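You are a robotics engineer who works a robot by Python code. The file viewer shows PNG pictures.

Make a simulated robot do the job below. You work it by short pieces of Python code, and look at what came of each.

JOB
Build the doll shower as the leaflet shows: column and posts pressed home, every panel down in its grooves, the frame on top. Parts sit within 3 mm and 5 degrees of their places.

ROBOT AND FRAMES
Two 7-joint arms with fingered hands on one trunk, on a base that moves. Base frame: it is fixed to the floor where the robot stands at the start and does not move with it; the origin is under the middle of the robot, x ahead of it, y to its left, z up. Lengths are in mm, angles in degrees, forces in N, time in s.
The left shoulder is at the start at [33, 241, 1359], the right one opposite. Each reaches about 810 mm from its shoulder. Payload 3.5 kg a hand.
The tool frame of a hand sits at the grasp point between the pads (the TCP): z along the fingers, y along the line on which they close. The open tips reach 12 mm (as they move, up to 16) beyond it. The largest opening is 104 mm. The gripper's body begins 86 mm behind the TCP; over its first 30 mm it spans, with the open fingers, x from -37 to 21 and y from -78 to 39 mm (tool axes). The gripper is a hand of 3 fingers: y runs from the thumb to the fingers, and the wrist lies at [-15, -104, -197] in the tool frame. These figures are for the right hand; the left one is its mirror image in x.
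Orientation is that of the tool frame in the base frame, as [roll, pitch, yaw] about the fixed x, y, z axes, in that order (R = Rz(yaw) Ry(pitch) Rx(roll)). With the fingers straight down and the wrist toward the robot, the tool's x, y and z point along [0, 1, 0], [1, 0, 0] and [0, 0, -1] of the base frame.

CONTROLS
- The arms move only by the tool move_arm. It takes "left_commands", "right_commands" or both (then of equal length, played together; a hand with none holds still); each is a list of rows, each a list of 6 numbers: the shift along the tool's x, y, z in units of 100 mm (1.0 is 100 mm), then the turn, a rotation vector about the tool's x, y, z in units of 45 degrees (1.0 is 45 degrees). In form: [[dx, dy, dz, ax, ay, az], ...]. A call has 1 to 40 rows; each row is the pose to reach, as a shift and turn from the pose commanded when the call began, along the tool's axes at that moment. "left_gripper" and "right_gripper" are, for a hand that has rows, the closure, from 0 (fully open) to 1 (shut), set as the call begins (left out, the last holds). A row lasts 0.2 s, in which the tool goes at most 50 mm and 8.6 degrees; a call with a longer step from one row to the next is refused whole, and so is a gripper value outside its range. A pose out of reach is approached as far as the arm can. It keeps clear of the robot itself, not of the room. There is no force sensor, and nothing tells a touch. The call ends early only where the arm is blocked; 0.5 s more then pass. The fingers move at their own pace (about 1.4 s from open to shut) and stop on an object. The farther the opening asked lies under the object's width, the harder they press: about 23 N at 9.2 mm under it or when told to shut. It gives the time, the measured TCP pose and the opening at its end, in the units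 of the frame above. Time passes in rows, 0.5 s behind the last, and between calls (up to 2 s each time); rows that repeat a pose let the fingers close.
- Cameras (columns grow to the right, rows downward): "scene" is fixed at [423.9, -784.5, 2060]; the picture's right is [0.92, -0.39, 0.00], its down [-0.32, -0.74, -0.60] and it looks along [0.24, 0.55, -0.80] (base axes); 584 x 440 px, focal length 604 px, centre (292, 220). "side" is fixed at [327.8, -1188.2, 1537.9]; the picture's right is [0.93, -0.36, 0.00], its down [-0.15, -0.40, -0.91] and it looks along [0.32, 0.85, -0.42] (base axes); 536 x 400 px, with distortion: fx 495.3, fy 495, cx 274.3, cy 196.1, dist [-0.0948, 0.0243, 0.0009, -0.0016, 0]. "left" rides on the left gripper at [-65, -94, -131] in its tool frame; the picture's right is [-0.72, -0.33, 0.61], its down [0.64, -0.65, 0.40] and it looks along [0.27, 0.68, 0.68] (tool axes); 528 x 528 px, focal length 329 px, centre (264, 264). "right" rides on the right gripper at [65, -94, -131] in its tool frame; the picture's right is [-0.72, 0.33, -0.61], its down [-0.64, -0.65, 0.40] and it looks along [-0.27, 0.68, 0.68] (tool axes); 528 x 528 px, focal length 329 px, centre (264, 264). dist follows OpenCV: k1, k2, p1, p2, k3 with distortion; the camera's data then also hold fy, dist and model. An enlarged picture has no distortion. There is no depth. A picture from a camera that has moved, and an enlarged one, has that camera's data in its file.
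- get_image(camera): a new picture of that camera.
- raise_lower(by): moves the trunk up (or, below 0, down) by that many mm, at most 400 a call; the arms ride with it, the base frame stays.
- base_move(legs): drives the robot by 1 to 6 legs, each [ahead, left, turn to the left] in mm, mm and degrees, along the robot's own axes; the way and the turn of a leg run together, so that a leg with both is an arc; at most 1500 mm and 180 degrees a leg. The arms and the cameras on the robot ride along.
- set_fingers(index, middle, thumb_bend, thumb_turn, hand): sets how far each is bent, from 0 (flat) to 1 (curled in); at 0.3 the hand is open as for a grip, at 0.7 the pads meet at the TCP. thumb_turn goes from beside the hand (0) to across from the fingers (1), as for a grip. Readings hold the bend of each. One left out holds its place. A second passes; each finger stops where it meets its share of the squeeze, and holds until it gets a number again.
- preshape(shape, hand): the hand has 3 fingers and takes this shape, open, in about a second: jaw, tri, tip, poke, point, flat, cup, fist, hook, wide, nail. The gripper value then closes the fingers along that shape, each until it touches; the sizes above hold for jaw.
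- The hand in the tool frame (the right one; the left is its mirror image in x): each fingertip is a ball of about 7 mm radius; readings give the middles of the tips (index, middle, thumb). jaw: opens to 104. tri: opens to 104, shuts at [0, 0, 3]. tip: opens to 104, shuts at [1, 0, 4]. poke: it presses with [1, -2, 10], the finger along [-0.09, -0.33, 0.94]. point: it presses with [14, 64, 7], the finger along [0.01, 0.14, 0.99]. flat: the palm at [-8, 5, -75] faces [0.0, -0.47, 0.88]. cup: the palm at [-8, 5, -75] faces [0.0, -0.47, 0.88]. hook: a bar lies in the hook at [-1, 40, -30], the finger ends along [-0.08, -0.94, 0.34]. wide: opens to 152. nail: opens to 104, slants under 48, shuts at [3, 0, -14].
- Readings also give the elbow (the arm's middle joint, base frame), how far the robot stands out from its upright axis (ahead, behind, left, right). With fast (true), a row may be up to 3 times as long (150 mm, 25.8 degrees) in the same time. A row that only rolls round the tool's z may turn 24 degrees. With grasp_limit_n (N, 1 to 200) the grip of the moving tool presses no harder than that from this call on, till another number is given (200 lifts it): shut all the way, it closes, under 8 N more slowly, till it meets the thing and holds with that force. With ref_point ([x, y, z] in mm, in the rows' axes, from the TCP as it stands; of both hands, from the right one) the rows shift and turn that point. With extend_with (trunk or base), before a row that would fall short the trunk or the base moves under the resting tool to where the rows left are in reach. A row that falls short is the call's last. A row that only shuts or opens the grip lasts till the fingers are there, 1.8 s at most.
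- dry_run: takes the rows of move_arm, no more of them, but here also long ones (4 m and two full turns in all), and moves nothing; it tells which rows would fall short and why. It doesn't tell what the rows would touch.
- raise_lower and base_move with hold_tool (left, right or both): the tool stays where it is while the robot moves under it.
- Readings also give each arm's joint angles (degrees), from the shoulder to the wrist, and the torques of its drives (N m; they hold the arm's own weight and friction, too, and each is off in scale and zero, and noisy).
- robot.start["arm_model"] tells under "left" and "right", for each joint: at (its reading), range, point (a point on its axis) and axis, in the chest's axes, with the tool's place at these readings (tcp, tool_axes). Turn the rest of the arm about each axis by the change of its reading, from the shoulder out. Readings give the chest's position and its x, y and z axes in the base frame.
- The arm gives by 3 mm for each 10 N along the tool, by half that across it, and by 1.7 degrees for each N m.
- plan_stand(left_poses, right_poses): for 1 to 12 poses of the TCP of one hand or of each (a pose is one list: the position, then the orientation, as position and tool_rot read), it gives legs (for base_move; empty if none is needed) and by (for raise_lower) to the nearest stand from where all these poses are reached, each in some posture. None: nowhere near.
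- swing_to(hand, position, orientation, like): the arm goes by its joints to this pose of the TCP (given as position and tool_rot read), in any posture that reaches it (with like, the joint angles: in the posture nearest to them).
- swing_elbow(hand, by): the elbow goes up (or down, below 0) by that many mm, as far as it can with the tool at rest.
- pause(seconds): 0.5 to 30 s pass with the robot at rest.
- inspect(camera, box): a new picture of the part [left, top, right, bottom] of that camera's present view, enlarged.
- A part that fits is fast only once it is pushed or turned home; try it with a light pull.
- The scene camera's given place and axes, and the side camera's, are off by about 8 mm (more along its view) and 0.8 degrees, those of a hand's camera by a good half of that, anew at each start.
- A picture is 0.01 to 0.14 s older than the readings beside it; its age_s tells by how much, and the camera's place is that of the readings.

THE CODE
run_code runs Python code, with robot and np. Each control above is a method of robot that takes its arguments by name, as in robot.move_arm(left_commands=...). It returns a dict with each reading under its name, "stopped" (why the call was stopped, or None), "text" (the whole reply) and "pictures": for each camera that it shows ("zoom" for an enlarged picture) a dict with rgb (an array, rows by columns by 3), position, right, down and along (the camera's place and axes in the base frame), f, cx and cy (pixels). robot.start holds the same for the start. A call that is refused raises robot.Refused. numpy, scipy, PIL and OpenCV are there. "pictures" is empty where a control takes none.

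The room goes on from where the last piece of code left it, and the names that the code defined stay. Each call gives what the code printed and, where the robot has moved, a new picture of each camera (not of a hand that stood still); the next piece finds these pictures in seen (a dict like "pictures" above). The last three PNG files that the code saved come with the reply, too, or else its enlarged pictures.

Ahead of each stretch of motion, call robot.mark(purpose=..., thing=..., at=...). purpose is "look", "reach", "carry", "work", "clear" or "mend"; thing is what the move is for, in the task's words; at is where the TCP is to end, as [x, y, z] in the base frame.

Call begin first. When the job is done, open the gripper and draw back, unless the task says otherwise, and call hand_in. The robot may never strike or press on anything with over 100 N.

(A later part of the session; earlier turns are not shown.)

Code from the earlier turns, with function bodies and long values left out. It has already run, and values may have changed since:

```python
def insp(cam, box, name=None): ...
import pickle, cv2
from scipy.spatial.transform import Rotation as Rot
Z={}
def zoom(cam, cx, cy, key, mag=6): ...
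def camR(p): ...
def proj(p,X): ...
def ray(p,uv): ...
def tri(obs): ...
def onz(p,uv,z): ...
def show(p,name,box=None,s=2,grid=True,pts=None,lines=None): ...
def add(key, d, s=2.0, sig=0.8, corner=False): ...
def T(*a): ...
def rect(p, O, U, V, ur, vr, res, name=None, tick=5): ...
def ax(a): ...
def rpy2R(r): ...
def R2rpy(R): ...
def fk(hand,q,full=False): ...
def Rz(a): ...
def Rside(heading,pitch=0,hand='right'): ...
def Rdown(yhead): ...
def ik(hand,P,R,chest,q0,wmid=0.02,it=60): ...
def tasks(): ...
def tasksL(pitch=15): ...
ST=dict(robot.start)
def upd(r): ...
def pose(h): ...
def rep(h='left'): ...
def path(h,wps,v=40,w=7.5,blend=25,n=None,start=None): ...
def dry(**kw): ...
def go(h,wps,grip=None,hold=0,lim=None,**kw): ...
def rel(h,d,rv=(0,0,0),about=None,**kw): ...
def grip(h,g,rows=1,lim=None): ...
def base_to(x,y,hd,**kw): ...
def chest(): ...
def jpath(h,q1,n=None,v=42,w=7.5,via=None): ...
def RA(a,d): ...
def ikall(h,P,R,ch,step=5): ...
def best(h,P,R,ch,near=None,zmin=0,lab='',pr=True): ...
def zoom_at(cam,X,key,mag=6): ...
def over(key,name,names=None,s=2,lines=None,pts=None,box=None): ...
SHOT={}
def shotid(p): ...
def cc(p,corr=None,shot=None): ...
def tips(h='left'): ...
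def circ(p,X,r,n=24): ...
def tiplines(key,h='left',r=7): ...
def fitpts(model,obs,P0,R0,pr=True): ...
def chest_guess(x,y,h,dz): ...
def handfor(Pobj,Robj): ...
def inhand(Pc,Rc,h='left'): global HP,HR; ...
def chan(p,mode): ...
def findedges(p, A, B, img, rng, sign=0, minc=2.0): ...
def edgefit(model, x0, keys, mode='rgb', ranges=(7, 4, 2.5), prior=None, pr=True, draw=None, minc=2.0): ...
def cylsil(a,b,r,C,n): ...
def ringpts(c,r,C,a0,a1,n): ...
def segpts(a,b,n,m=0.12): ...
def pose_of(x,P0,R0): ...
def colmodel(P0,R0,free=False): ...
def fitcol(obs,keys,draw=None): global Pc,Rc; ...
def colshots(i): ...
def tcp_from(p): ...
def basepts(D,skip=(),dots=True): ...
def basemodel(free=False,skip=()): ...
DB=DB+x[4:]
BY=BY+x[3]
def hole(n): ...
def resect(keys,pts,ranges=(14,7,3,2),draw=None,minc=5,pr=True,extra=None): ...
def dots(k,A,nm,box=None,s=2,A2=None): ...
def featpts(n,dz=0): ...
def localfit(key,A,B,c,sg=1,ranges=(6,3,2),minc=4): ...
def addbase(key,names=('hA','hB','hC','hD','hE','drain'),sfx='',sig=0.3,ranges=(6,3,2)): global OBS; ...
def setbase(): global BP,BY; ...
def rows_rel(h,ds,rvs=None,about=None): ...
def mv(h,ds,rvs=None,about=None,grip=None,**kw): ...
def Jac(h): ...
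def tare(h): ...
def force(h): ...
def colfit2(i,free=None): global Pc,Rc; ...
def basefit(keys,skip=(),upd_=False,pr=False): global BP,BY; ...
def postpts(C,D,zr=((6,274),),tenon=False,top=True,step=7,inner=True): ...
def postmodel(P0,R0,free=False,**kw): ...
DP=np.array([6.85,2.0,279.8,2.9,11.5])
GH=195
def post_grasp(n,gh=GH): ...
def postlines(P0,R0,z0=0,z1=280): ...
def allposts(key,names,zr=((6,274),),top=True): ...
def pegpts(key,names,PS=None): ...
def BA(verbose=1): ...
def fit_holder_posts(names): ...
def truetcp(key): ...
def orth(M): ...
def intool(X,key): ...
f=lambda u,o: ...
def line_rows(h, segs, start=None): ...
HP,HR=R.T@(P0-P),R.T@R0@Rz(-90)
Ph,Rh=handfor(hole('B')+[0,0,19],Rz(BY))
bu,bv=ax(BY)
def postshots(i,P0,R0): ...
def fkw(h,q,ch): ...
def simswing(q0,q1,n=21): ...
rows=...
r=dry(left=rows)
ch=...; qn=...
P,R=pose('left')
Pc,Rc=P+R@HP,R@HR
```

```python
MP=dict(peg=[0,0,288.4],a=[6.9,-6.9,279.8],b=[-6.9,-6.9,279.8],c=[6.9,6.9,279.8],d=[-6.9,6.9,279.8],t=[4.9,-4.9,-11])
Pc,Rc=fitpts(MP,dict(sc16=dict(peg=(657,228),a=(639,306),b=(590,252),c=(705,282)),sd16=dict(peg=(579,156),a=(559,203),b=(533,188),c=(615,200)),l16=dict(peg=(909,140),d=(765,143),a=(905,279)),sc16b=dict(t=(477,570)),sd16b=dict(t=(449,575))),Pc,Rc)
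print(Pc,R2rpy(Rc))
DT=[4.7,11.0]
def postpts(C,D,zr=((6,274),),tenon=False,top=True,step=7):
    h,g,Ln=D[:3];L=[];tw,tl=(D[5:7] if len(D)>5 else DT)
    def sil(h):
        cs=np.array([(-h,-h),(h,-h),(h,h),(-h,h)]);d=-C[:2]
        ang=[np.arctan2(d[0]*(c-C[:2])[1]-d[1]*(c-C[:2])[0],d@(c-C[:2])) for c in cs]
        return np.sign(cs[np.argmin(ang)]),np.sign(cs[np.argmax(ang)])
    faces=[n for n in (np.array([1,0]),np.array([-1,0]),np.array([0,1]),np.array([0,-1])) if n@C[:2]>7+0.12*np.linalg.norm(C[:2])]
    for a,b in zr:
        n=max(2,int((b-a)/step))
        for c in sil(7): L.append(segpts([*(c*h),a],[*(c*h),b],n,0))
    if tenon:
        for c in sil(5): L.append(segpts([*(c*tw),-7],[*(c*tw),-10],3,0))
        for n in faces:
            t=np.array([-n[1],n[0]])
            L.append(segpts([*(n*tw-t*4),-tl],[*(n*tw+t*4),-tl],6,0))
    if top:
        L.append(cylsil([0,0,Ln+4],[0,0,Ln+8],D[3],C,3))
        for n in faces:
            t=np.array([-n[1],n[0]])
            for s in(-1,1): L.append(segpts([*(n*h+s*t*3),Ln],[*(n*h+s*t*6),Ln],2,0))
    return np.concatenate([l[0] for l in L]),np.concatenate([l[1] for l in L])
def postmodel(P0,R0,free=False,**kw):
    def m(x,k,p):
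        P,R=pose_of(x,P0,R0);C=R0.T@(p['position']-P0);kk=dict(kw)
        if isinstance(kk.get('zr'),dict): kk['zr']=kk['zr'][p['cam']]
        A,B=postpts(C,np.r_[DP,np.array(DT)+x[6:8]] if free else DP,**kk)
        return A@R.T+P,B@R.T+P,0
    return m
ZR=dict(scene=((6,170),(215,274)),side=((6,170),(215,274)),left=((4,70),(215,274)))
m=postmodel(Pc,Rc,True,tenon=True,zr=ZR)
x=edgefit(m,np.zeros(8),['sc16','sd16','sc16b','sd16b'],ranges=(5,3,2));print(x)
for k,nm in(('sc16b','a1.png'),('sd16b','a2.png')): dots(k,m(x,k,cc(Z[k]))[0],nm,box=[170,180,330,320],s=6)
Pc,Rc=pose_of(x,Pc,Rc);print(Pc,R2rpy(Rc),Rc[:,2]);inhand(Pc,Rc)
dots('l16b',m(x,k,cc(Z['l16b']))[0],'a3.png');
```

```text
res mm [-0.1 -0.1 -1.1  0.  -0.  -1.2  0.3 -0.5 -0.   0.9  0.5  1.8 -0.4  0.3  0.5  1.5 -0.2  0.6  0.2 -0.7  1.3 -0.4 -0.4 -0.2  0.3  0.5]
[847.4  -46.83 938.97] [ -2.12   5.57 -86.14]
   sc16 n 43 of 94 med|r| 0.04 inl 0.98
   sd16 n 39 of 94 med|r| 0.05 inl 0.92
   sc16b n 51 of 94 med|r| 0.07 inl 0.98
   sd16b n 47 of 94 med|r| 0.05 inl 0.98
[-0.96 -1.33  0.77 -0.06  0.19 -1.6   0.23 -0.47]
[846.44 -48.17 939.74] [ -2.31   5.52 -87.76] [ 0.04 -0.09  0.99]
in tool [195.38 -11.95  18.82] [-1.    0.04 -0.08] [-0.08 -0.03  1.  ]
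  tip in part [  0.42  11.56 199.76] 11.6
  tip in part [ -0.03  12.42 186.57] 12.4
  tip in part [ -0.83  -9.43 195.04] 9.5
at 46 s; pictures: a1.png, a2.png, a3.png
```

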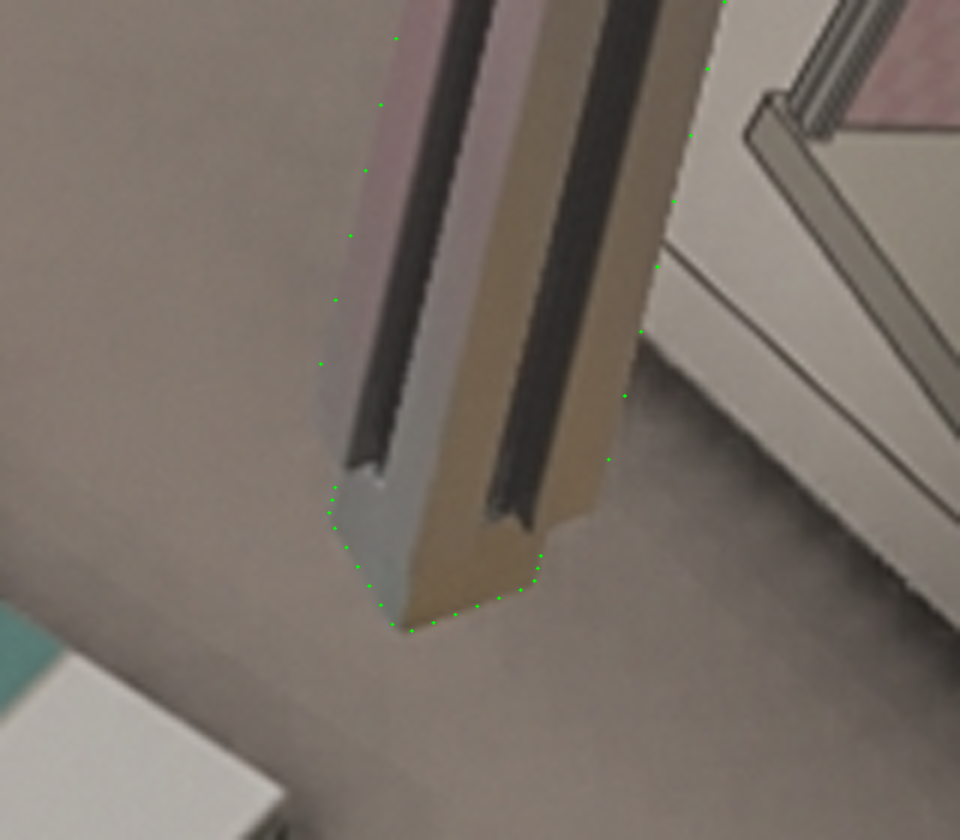

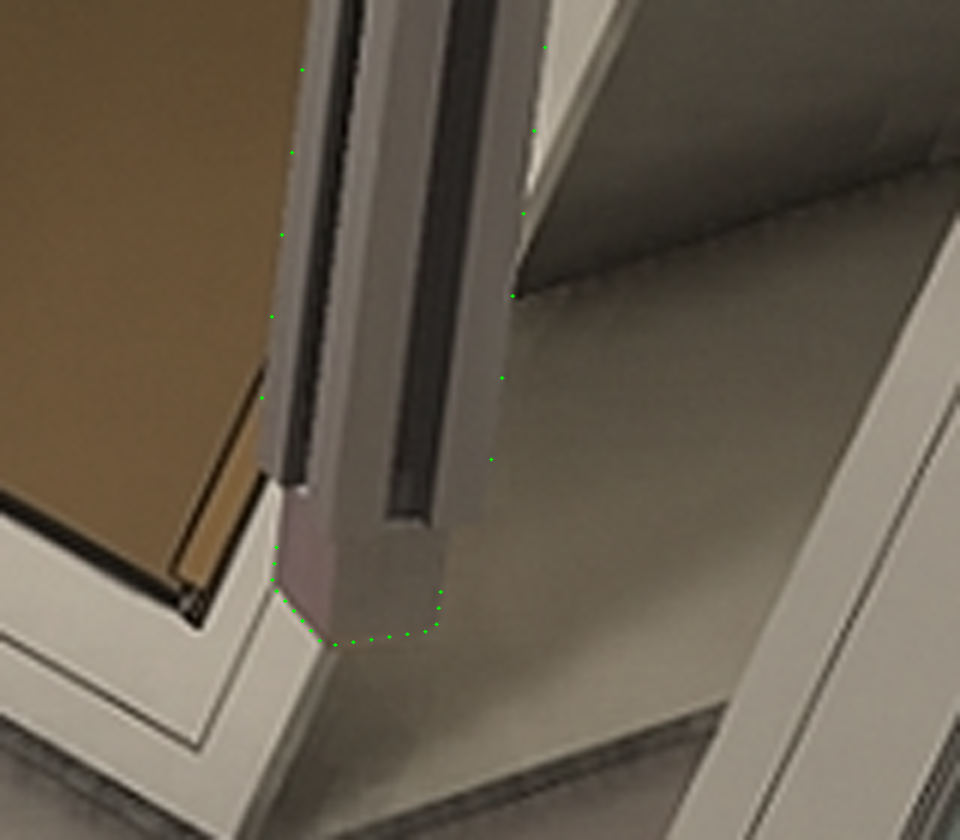

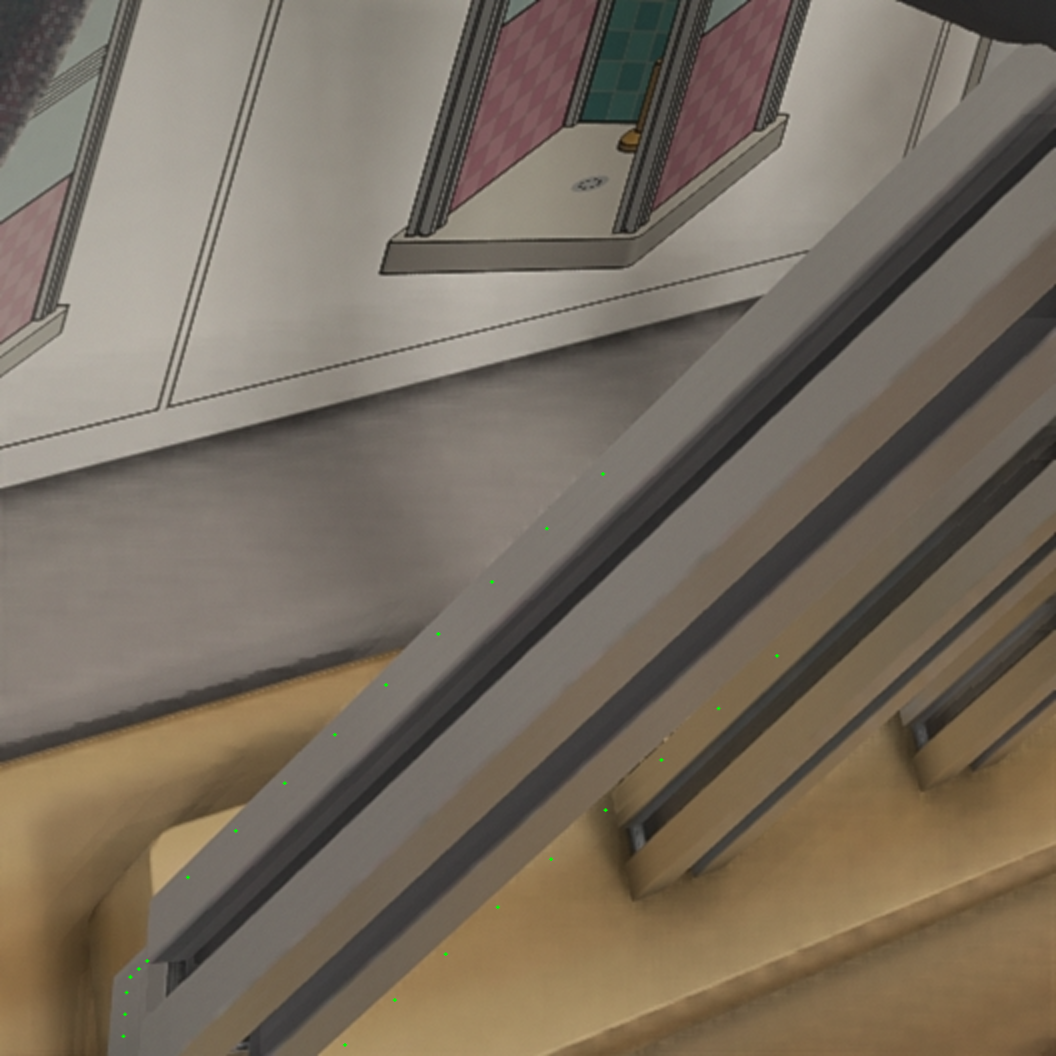

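```python
DT=[4.93,10.5]
def simswing(q0,q1,n=21):
    out=[]
    for t in np.linspace(0,1,n):
        P,R,pts=fkw('left',q0+(q1-q0)*t,ch);Rp=R@HR
        out.append((P,P+R@HP+Rp@[0,0,-11],np.degrees(np.arccos(np.clip(Rp[2,2],-1,1))),pts[3]))
    return out
res=[]
for Ep,he in (([850,-20,1165],-90),([850,0,1165],-80),([850,20,1165],-70),([850,20,1165],-60),([840,100,1165],-80),([840,100,1165],-60),([835,180,1168],-70),([835,180,1168],-50)):
    Re=Rz(he)@HR.T
    oo=[y for y in ikall('left',Ep,Re,ch,step=8) if y[0][5]<0 and y[2]>10 and y[0][6]>0 and y[0][1]>5]
    for y in oo:
        s=simswing(qn,y[0],11);res.append((max(a[2] for a in s),min(a[1][2] for a in s),Ep,he,y[0].round(0),y[1].round(0),[a[1].round(0).tolist() for a in s[2:9:3]]))
for zmax in(1000,1060,1120,1300):
    print(zmax)
    for r_ in sorted([a for a in res if a[5][2]<zmax],key=lambda a:a[0])[:3]: print('    tilt %.0f low %.0f'%r_[:2],*r_[2:])
```

```text
1000
    tilt 6 low 929 [850, 0, 1165] -80 [ 54.  34. -25. 113.  53. -44.  91.] [539. 315. 989.] [[782.0, -119.0, 942.0], [752.0, -145.0, 965.0], [801.0, -91.0, 973.0]]
    tilt 6 low 929 [840, 100, 1165] -60 [ 43.  43. -15. 127.  32. -51. 112.] [488. 358. 982.] [[760.0, -118.0, 938.0], [728.0, -118.0, 953.0], [792.0, -26.0, 958.0]]
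    tilt 6 low 929 [835, 180, 1168] -50 [ 34.  43.  -0. 129.  32. -56. 109.] [457. 365. 967.] [[755.0, -125.0, 947.0], [734.0, -114.0, 972.0], [807.0, 16.0, 972.0]]
1060
    tilt 6 low 929 [850, -20, 1165] -90 [ 58.  32. -27. 105.  72. -42.  74.] [ 554.  307. 1000.] [[797.0, -115.0, 946.0], [773.0, -145.0, 975.0], [810.0, -99.0, 981.0]]
    tilt 6 low 929 [850, -20, 1165] -90 [ 62.  37. -35. 105.  75. -36.  77.] [ 552.  328. 1021.] [[804.0, -106.0, 945.0], [782.0, -130.0, 968.0], [813.0, -89.0, 973.0]]
    tilt 6 low 929 [850, -20, 1165] -90 [ 67.  42. -43. 105.  77. -29.  80.] [ 551.  345. 1045.] [[811.0, -97.0, 943.0], [792.0, -116.0, 963.0], [816.0, -79.0, 967.0]]
1120
    tilt 6 low 929 [850, -20, 1165] -90 [ 58.  32. -27. 105.  72. -42.  74.] [ 554.  307. 1000.] [[797.0, -115.0, 946.0], [773.0, -145.0, 975.0], [810.0, -99.0, 981.0]]
    tilt 6 low 929 [850, -20, 1165] -90 [ 62.  37. -35. 105.  75. -36.  77.] [ 552.  328. 1021.] [[804.0, -106.0, 945.0], [782.0, -130.0, 968.0], [813.0, -89.0, 973.0]]
    tilt 6 low 929 [850, -20, 1165] -90 [ 67.  42. -43. 105.  77. -29.  80.] [ 551.  345. 1045.] [[811.0, -97.0, 943.0], [792.0, -116.0, 963.0], [816.0, -79.0, 967.0]]
1300
    tilt 6 low 929 [850, -20, 1165] -90 [ 58.  32. -27. 105.  72. -42.  74.] [ 554.  307. 1000.] [[797.0, -115.0, 946.0], [773.0, -145.0, 975.0], [810.0, -99.0, 981.0]]
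    tilt 6 low 929 [850, -20, 1165] -90 [ 62.  37. -35. 105.  75. -36.  77.] [ 552.  328. 1021.] [[804.0, -106.0, 945.0], [782.0, -130.0, 968.0], [813.0, -89.0, 973.0]]
    tilt 6 low 929 [850, -20, 1165] -90 [ 67.  42. -43. 105.  77. -29.  80.] [ 551.  345. 1045.] [[811.0, -97.0, 943.0], [792.0, -116.0, 963.0], [816.0, -79.0, 967.0]]
at 46 s; pictures: none, as the robot has not moved
```

```python
Ep=[835,180,1168];Re=Rz(-50)@HR.T
robot.mark(purpose='carry',thing='post',at=(Ph-[0,0,19]).round(0).tolist())
try:
    upd(robot.swing_to(hand='left',position=[float(v) for v in Ep],orientation=[float(v) for v in R2rpy(Re)],like=[34,43,0,129,32,-56,109]));rep()
except robot.Refused as e: print('refused',e)
Ph,Rh=handfor(hole('B')+[0,0,19],Rz(BY));print(Ph,R2rpy(Rh))
wps=[([838,330,1168],Rz(-20)@HR.T),([832,458,1168],Rh),(Ph+bv*22+[0,0,70],Rh),(Ph+bv*20+[0,0,3],Rh),(Ph,Rh)]
rows=line_rows('left',[(wps,dict(v=32,w=6,blend=14))]);print(len(rows))
r=dry(left=rows)
P,R=pose('left');Pc,Rc=P+R@HP,R@HR
zoom_at('scene',Pc+[0,0,130],'sc17',3.5);dots('sc17',postmodel(Pc,Rc,tenon=True)(np.zeros(6),0,cc(Z['sc17']))[0],'a1.png');
```

```text
refused it found no way there; nothing moved
[ 808.26  441.72 1015.91] [155.19  85.13 152.44]
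25
dry: left hand would fall short: row 7, 8, 9, 10, 11, 12, 13, 14, 15, 16, 17, 18, 19, 20, 21 (row 7: joint 3, 5 at its end (1 is at the shoulder); short by 11.0 mm and 2.0 degrees; another posture of the arm reaches the last pose; with extend_with the robot looks for a place from which the rows are in reach)
left fingertips at the last pose, as now bent (base frame): [[810.0, 449.0, 1019.0], [810.0, 450.0, 1006.0], [808.0, 427.0, 1015.0]]
at 46 s; pictures: scene, side, a1.png
```

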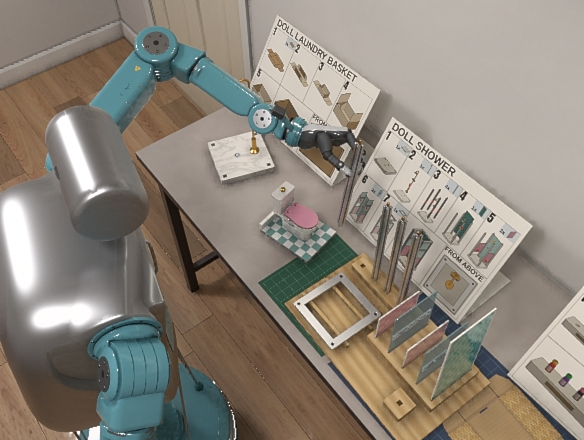

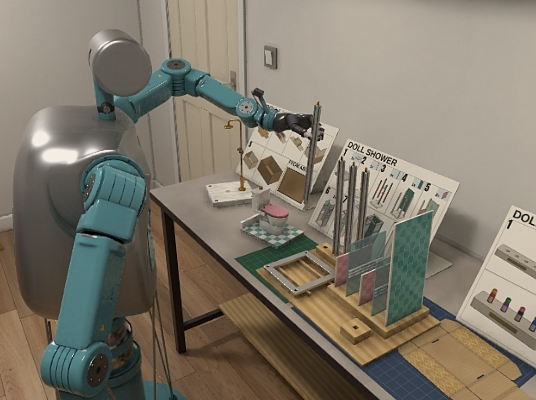

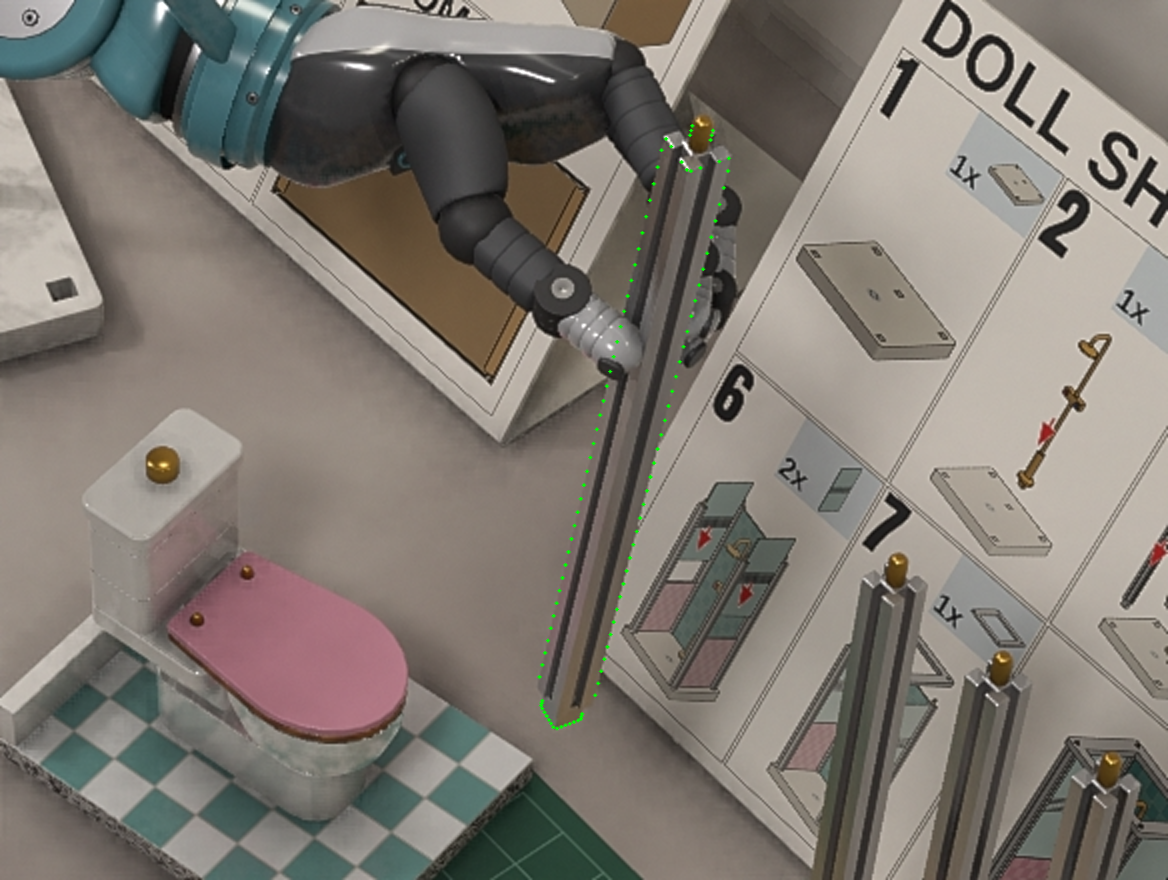

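```python
done=False
for Ep,he,like in (([845,60,1168],-75,[58,44,-30,116,50,-42,102]),([850,0,1165],-80,[62,39,-33,112,56,-40,96]),([850,-20,1165],-90,[67,42,-43,105,77,-29,80]),([850,-20,1165],-90,[82,50,-62,105,84,-15,80])):
    Re=Rz(he)@HR.T
    q=min([y for y in ikall('left',Ep,Re,ch,step=3)],key=lambda y:np.linalg.norm(y[0]-like))[0]
    s=simswing(qn,q,11);print(q.round(0),'tilt',round(max(a[2] for a in s)),[a[0].round(0).tolist() for a in s[1:10:2]])
    try:
        upd(robot.swing_to(hand='left',position=[float(v) for v in Ep],orientation=[float(v) for v in R2rpy(Re)],like=[float(v) for v in q]));rep();done=True;break
    except robot.Refused as e: print('refused',e)
if done:
    wps=[([842,150,1168],Rz(-50)@HR.T),([838,330,1168],Rz(-20)@HR.T),([832,458,1168],Rh),(Ph+bv*22+[0,0,70],Rh),(Ph+bv*20+[0,0,3],Rh),(Ph,Rh)]
    rows=line_rows('left',[(wps,dict(v=32,w=6,blend=14))]);print(len(rows))
    r=dry(left=rows)
    P,R=pose('left');Pc,Rc=P+R@HP,R@HR
    zoom_at('scene',Pc+[0,0,130],'sc17',3.5);dots('sc17',postmodel(Pc,Rc,tenon=True)(np.zeros(6),0,cc(Z['sc17']))[0],'a1.png');
```

```text
[ 53.  48. -26. 117.  54. -37. 100.] tilt 6 [[828.0, -90.0, 1143.0], [782.0, -112.0, 1161.0], [768.0, -101.0, 1173.0], [786.0, -62.0, 1176.0], [824.0, 10.0, 1172.0]]
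refused it found no way there; nothing moved
[ 58.  39. -32. 113.  52. -38.  98.] tilt 6 [[827.0, -95.0, 1141.0], [777.0, -128.0, 1154.0], [760.0, -130.0, 1165.0], [778.0, -104.0, 1171.0], [823.0, -45.0, 1170.0]]
refused it found no way there; nothing moved
[ 67.  43. -44. 105.  77. -28.  80.] tilt 6 [[839.0, -85.0, 1143.0], [808.0, -109.0, 1158.0], [797.0, -109.0, 1170.0], [806.0, -89.0, 1175.0], [832.0, -49.0, 1171.0]]
t 49.1 left [850.3, -19.7, 1163.9] [157.4, 85.0, 68.8] w 5.2 
  q [100.5, 52.3, -90.3, 104.2, 74.5, -3.0, 101.8] tq [13.25, 0.55, 8.48, 0.11, -0.04, 1.01, -0.01] elbow [547.3, 378.5, 1161.3] 
  tips [[-5.0, 6.8, 3.8], [11.0, 8.0, 4.1], [0.8, -14.4, 2.7]] base [258.5, -81.6, -0.5] chest [318.9, -81.9, 1159.8] [0.1669, -0.001, 0.986]
25
dry: every row is in reach
left fingertips at the last pose, as now bent (base frame): [[811.0, 447.0, 1020.0], [810.0, 449.0, 1004.0], [809.0, 426.0, 1015.0]]
at 49 s; pictures: scene, left, side, a1.png
```

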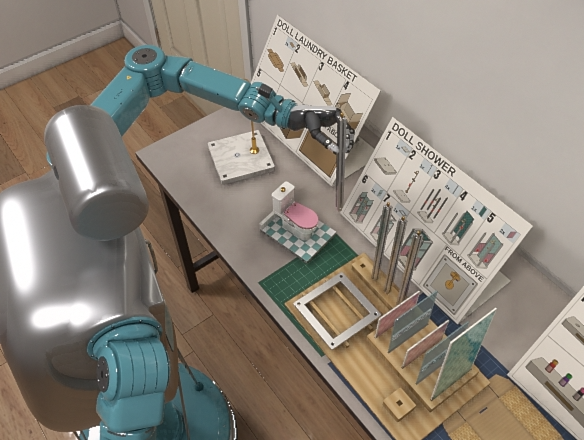

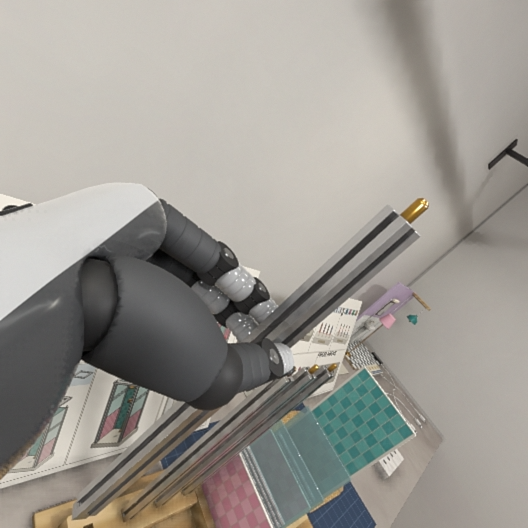

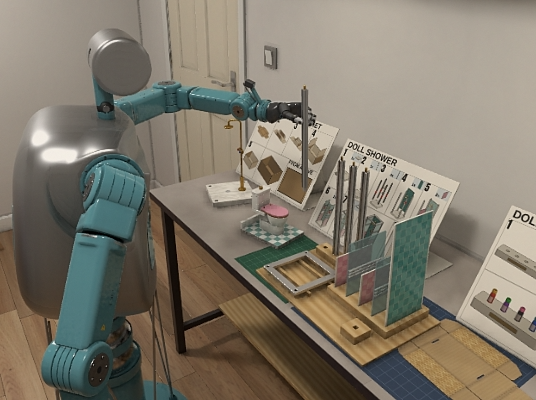

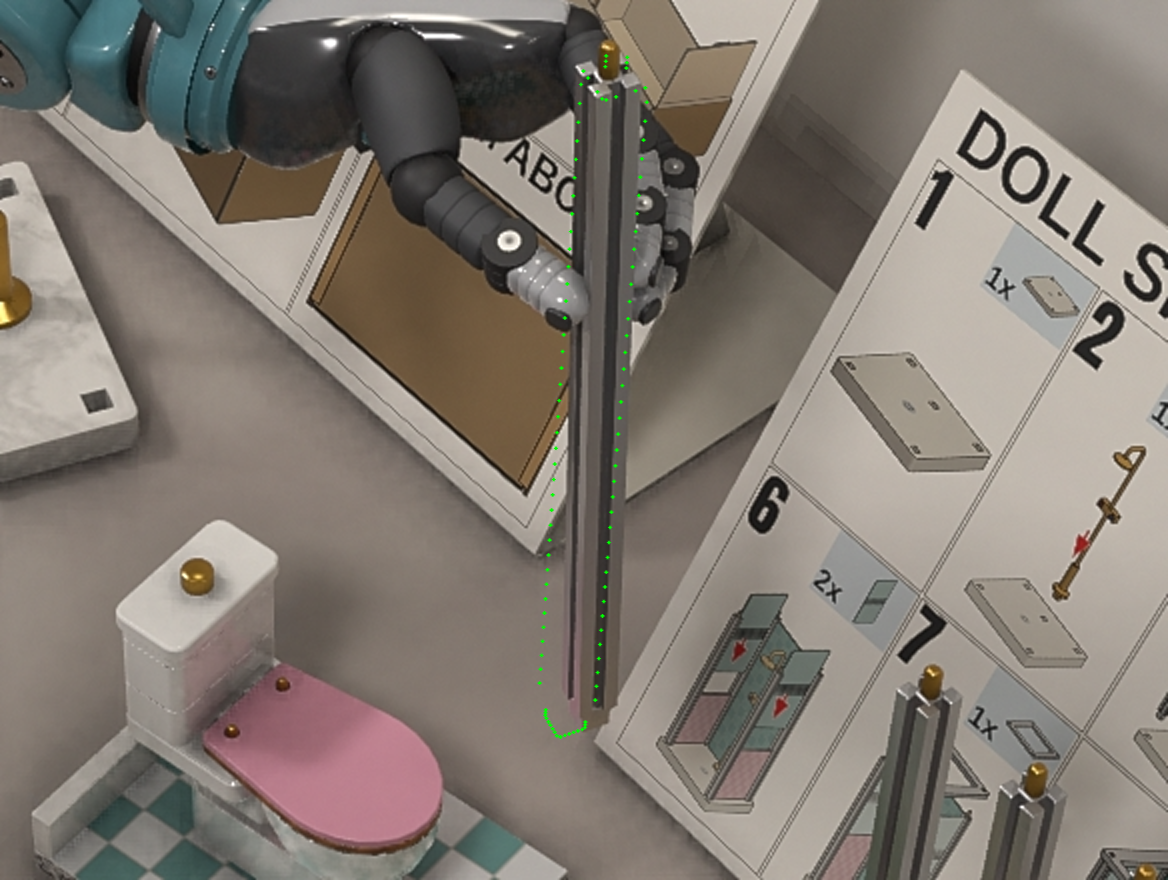

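```python
def gradimg(key,sig=1.5):
    im=cv2.GaussianBlur(Z[key]['rgb'].astype(np.float32),(0,0),sig)
    return np.gradient(im,axis=1),np.gradient(im,axis=0)
def coarse(modelpts,keys,P0,R0,pivot,rng=5,step=0.2,shifts=((0,0,0),),sig=1.6,clip=4.0,axes=(0,1)):
    a=np.arange(-rng,rng+1e-6,step);G=np.array([(u,v) for u in a for v in a]);rv=np.zeros((len(G),3));rv[:,axes[0]]=G[:,0];rv[:,axes[1]]=G[:,1]
    dR=Rot.from_rotvec(np.radians(rv)).as_matrix();best_=None
    pre={}
    for k in keys:
        p=cc(Z[k]);A,B,_=modelpts(np.zeros(8),k,p);t=proj(p,B)-proj(p,A);t/=np.linalg.norm(t,axis=1)[:,None]+1e-9
        pre[k]=(p,A,np.c_[-t[:,1],t[:,0]],gradimg(k,sig))
    for sh in shifts:
        sc=np.zeros(len(G))
        for k,(p,A,n,(gx,gy)) in pre.items():
            W=np.einsum('gij,nj->gni',dR,A-pivot)+pivot+np.array(sh)
            uv=proj(p,W.reshape(-1,3)).reshape(len(G),-1,2);H,Wd=gx.shape[:2]
            ok=(uv[...,0]>2)&(uv[...,0]<Wd-2)&(uv[...,1]>2)&(uv[...,1]<H-2)
            ix=np.clip(uv[...,0].astype(int),0,Wd-1);iy=np.clip(uv[...,1].astype(int),0,H-1)
            g=np.linalg.norm(gx[iy,ix]*n[None,:,0,None]+gy[iy,ix]*n[None,:,1,None],axis=2)/1.73
            sc+=np.where(ok,np.minimum(g,clip),clip*0.4).sum(1)
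        i=sc.argmax()
        if best_ is None or sc[i]>best_[0]: best_=(sc[i],dR[i],np.array(sh),rv[i])
    print('  coarse',best_[3],best_[2])
    return best_[1]@(P0-pivot)+pivot+best_[2],best_[1]@R0
def trackpost(i,P0,R0,h='left',gh=GH,rng=5,hn=None,skip=(),tenon=True,draw=True):
    global Pc,Rc
    postshots(i,P0,R0);fk_=[f'sc{i}',f'sd{i}',f'sc{i}b',f'sd{i}b']
    if rng:
        sh=[(a,b,0) for a in(-1.2,0,1.2) for b in(-1.2,0,1.2)]
        P0,R0=coarse(postmodel(P0,R0,tenon=tenon,zr=ZR),fk_,P0,R0,P0+R0@[0,0,gh],rng=rng,step=0.22,shifts=sh)
    x=edgefit(postmodel(P0,R0,tenon=tenon,zr=ZR),np.zeros(6),fk_,ranges=(5,3,2),pr=False,prior=lambda y:np.r_[y[:3]/3,y[3:]/3]);P0,R0=pose_of(x,P0,R0)
    if hn: print('  fixed cams only: tip-hole',Rz(-BY)@(P0+R0@[0,0,-DT[1]]-hole(hn)),R2rpy(Rz(-BY)@R0))
    if hn:
        resect([f'l{i}b',f'l{i}c'],basemodel(skip=skip)(np.zeros(4),0,0))
        x=edgefit(postmodel(P0,R0,tenon=tenon,zr=ZR),np.zeros(6),fk_+[f'l{i}b'],ranges=(4,2.5,2),prior=lambda y:np.r_[y[:3]/2,y[3:]/2]);P0,R0=pose_of(x,P0,R0)
    Pc,Rc=P0,R0;inhand(Pc,Rc)
    if hn: print('tip-hole',Rz(-BY)@(P0+R0@[0,0,-DT[1]]-hole(hn)),'rpy',R2rpy(Rz(-BY)@R0))
    if draw:
        for k,nm in((f'sc{i}b','a1.png'),(f'sd{i}b','a2.png'),(f'l{i}b','a3.png')):
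            c=proj(cc(Z[k]),Pc)[0];b=110 if k[0]=='s' else 200
            dots(k,postmodel(Pc,Rc,tenon=tenon,zr=ZR)(np.zeros(6),0,cc(Z[k]))[0],nm,A2=basemodel()(np.zeros(4),0,0)[0],box=[c[0]-b,c[1]-b,c[0]+b,c[1]+b*0.7],s=4 if k[0]=='s' else 2.2)
def basepts(D,skip=(),dots=True):
    L=[]
    for n,c in dict(A=(-D[0],D[0]),B=(D[0],D[0]),C=(D[0],-D[0]),D=(-D[0],-D[0]),E=(D[2],0)).items():
        if n in skip: continue
        q=[np.array([c[0]+a*D[1],c[1]+b*D[1],0]) for a,b in((-1,-1),(1,-1),(1,1),(-1,1))]
        L+=[segpts(q[i],q[(i+1)%4],5,0.2) for i in range(4)]
    for i in range(8):
        c=[D[3]+D[4]*np.cos(i*np.pi/4),D[4]*np.sin(i*np.pi/4)-0.05,0.6]
        L.append(ringpts(c,D[5],np.array([1e6,0,0]),0,300,6))
    return np.concatenate([l[0] for l in L]),np.concatenate([l[1] for l in L])
DB[3]=-9.95;DB[0]=64.04;DB[2]=42.0
trackpost(18,Pc,Rc,draw=False)
Ph,Rh=handfor(hole('B')+[0,0,19],Rz(BY));print(Ph,R2rpy(Rh))
wps=[([842,150,1168],Rz(-50)@HR.T),([838,330,1168],Rz(-20)@HR.T),([832,458,1168],Rh),(Ph+bv*22+[0,0,70],Rh),(Ph+bv*20+[0,0,3],Rh),(Ph,Rh)]
rows=line_rows('left',[(wps,dict(v=32,w=6,blend=14))]);print(len(rows))
r=dry(left=rows)
if 'every row' in r['text']:
    upd(robot.move_arm(left_commands=rows));rep()
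    P,R=pose('left');trackpost(19,P+R@HP,R@HR,hn='B',skip='E')
```

```text
coarse [-0.82 -1.92  0.  ] [1.2 1.2 0. ]
in tool [193.64  -4.88  21.35] [-1.    0.   -0.09] [-0.09 -0.04  1.  ]
  tip in part [ -0.45  10.94 199.45] 10.9
  tip in part [ -1.61  12.15 183.49] 12.3
  tip in part [ -1.13 -10.29 193.69] 10.4
[ 807.68  440.91 1014.14] [177.62  84.94 175.75]
25
dry: every row is in reach
left fingertips at the last pose, as now bent (base frame): [[811.0, 447.0, 1018.0], [809.0, 448.0, 1002.0], [808.0, 425.0, 1013.0]]
t 55.2 left [807.7, 439.8, 1010.9] [-179.5, 85.2, 178.9] w 5.4 
  q [2.2, 40.9, 13.7, 116.9, -19.8, -50.2, 144.9] tq [6.06, 9.17, 4.94, 3.91, -1.02, 0.5, -0.03] elbow [338.3, 362.0, 931.4] 
  tips [[-5.2, 6.2, 3.9], [11.0, 8.0, 4.1], [0.7, -14.7, 3.0]] base [258.5, -81.6, -0.5] chest [319.2, -81.9, 1159.6] [0.1672, -0.001, 0.9859]
  coarse [-1.26  0.94  0.  ] [-1.2  1.2  0. ]
  fixed cams only: tip-hole [-2.81 -6.18  6.8 ] [-1.3   0.27 -0.35]
  resect l19b n 16 med|r| 0.02 inl 1.00 [-0.13  3.8   4.74 -0.02  0.    0.44]
  resect l19c n 16 med|r| 0.04 inl 1.00 [-0.13  3.8   4.74 -0.02  0.    0.44]
   sc19 n 46 of 94 med|r| 0.10 inl 0.89
   sd19 n 45 of 94 med|r| 0.15 inl 0.58
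   sc19b n 56 of 94 med|r| 0.05 inl 0.91
   sd19b n 40 of 94 med|r| 0.37 inl 0.47
   l19b n 11 of 66 med|r| 0.25 inl 0.73
in tool [193.09  -8.17  17.45] [-1.    0.02 -0.08] [-0.08 -0.05  1.  ]
  tip in part [  1.32  10.02 199.01] 10.1
  tip in part [  0.15  12.12 182.89] 12.1
  tip in part [  1.08 -10.79 192.74] 10.8
tip-hole [-2.69 -5.61  6.18] rpy [-1.34  0.28 -0.29]
at 55 s; pictures: scene, left, side, a1.png, a2.png, a3.png
```

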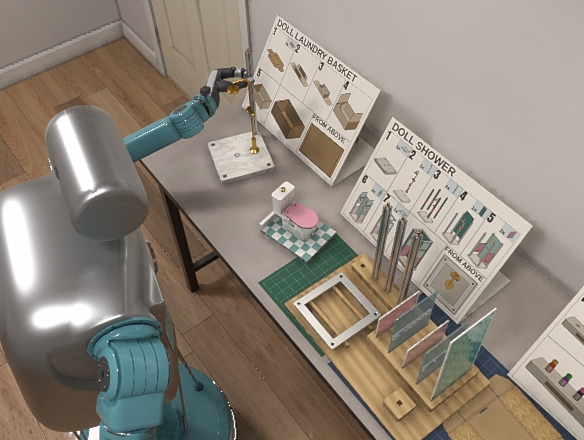

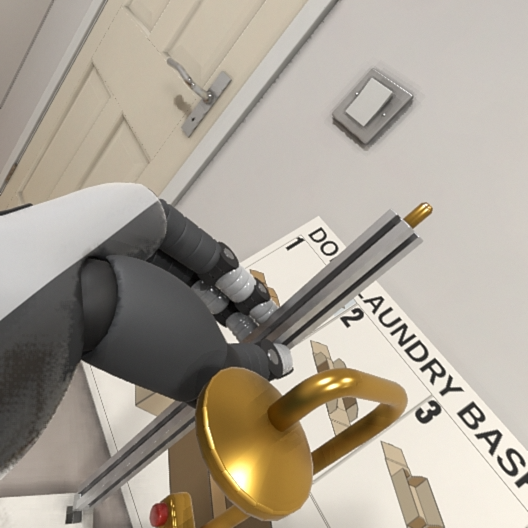

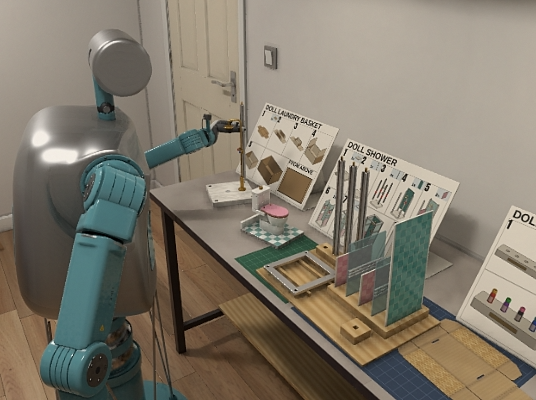

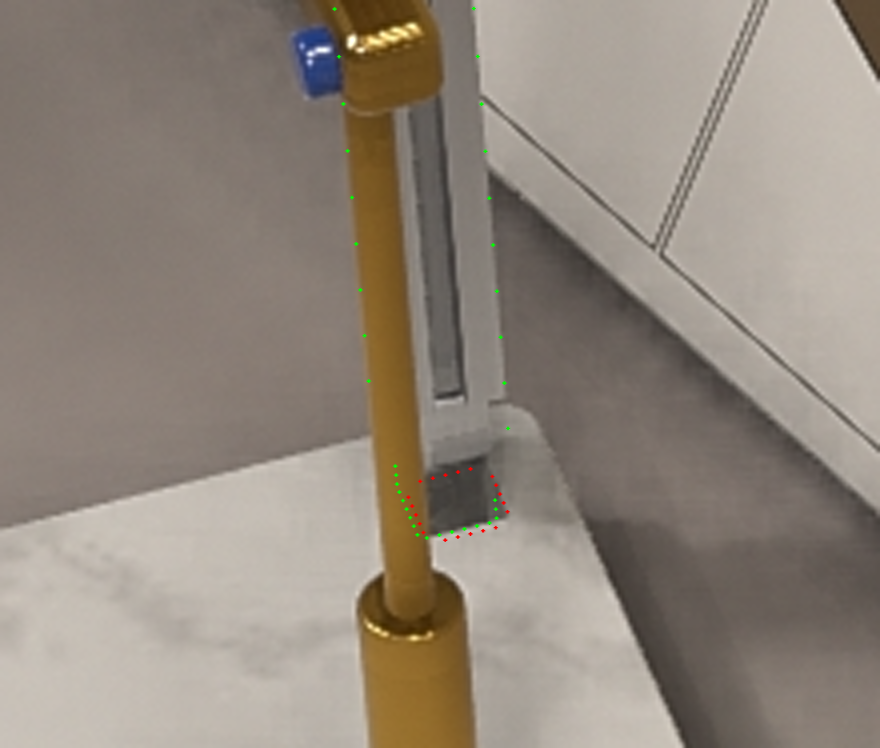

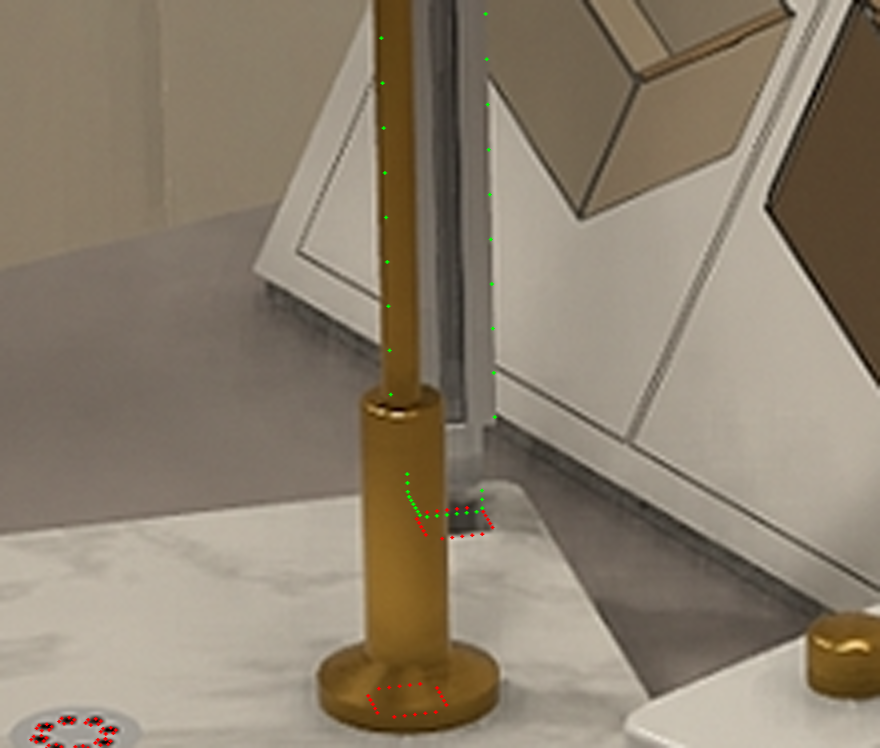

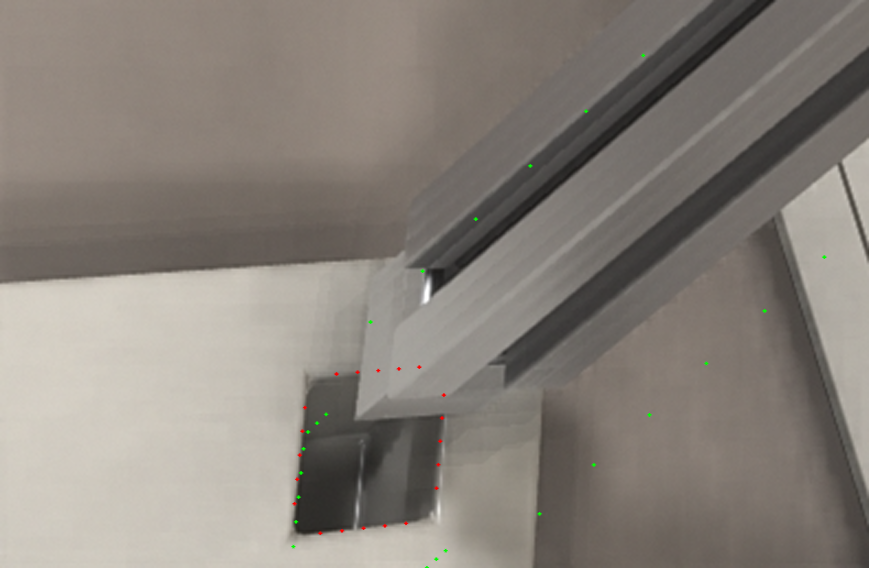

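```python
SHOT.pop(shotid(Z['l19b']),None)
dots('l19b',basemodel()(np.zeros(4),0,0)[0],None)
c=show(Z['l19b'],'a1.png',box=[150,330,450,528],s=3.5,lines=[proj(cc(Z['l19b']),[hole('B')+Rz(BY)@[a*5.4,b*5.4,0],hole('B')+Rz(BY)@[c_*5.4,d*5.4,0]]) for a,b,c_,d in((-1,-1,1,-1),(1,-1,1,1),(1,1,-1,1),(-1,1,-1,-1))])
show(Z['sc19'],'a2.png');show(Z['sd19'],'a3.png');print(truetcp('l19b')[0])
```

```text
[ 806.8   439.47 1012.91]
at 55 s; pictures: a1.png, a2.png, a3.png
```

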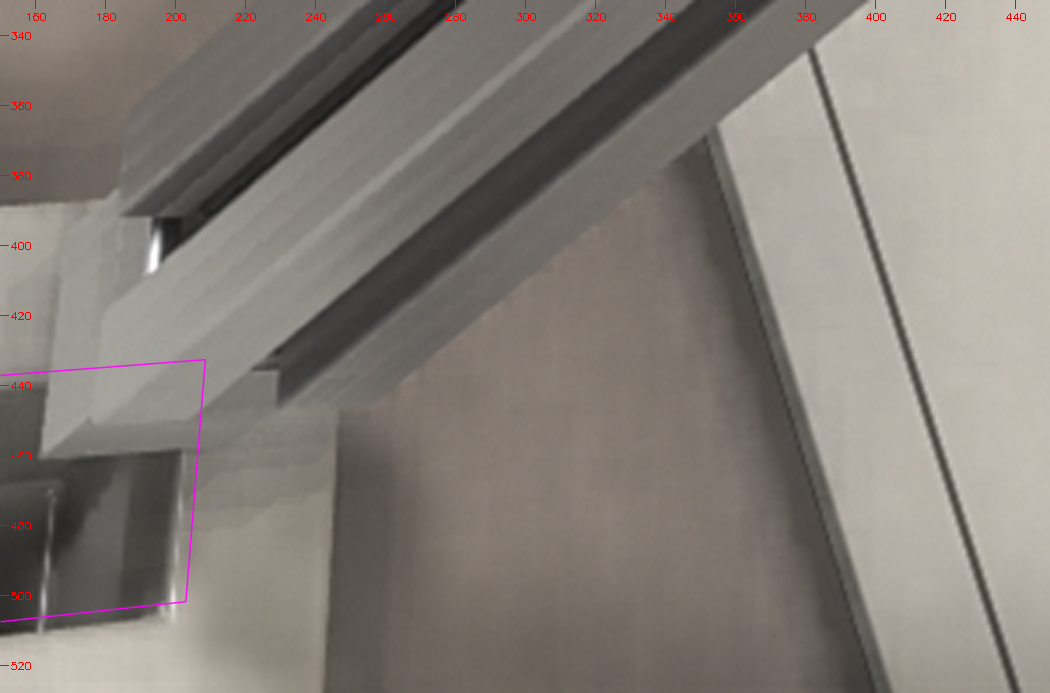

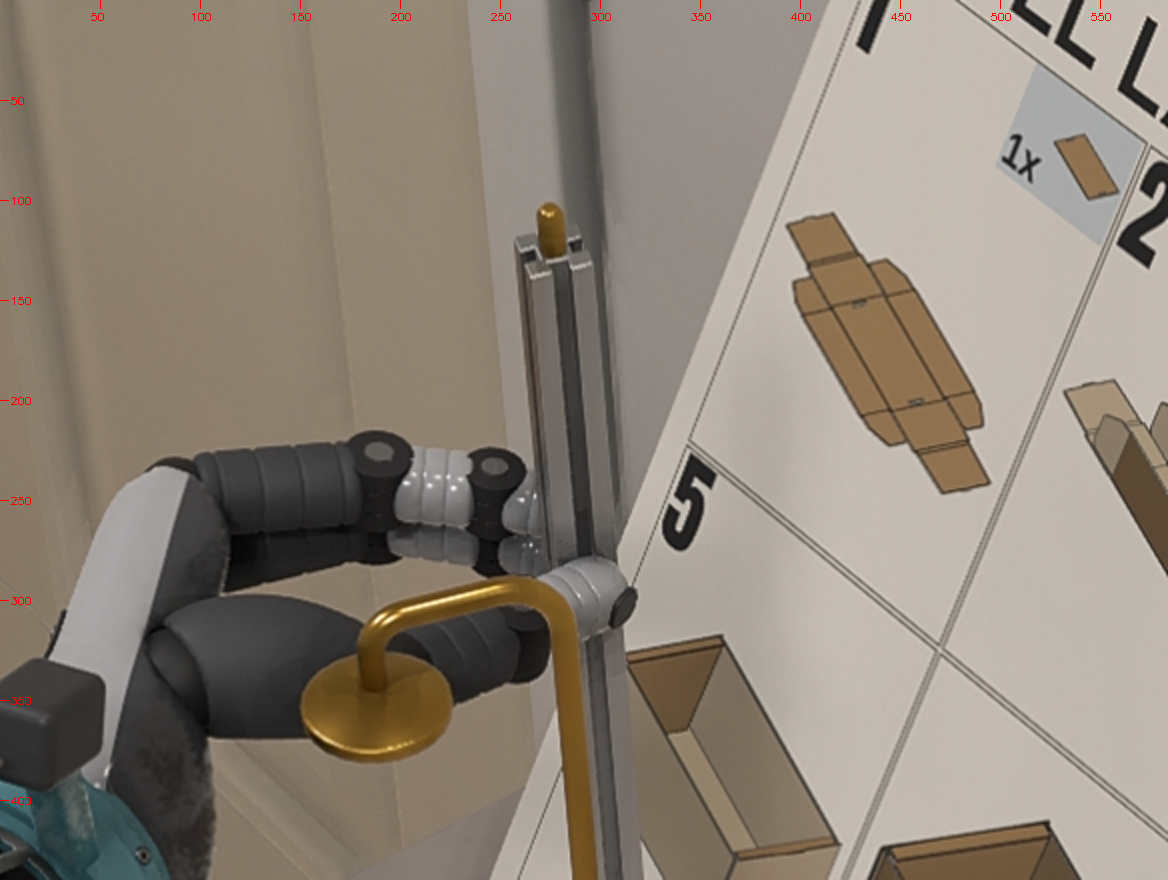

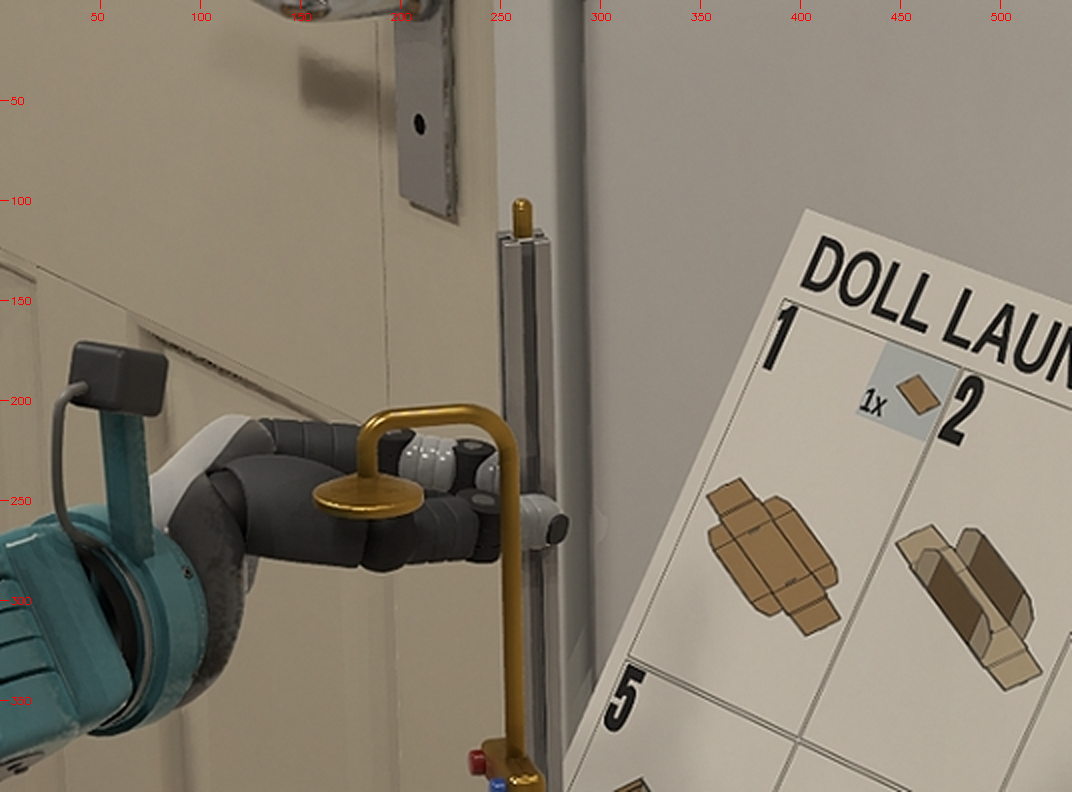

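```python
def crop(key,X,name,b=45,s=10,**kw):
    c=proj(cc(Z[key]),X)[0];box=[int(c[0]-b),int(c[1]-b),int(c[0]+b),int(c[1]+b)];print(key,box[:2],s)
    return show(Z[key],name,box=box,s=s,**kw)
crop('sc19b',hole('B')+[0,0,12],'a1.png');crop('sd19b',hole('B')+[0,0,12],'a2.png');crop('l19b',hole('B')+[0,0,8],'a3.png',b=90,s=5);
```

```text
sc19b [248, 239] 10
sd19b [223, 217] 10
l19b [106, 360] 5
at 55 s; pictures: a1.png, a2.png, a3.png
```

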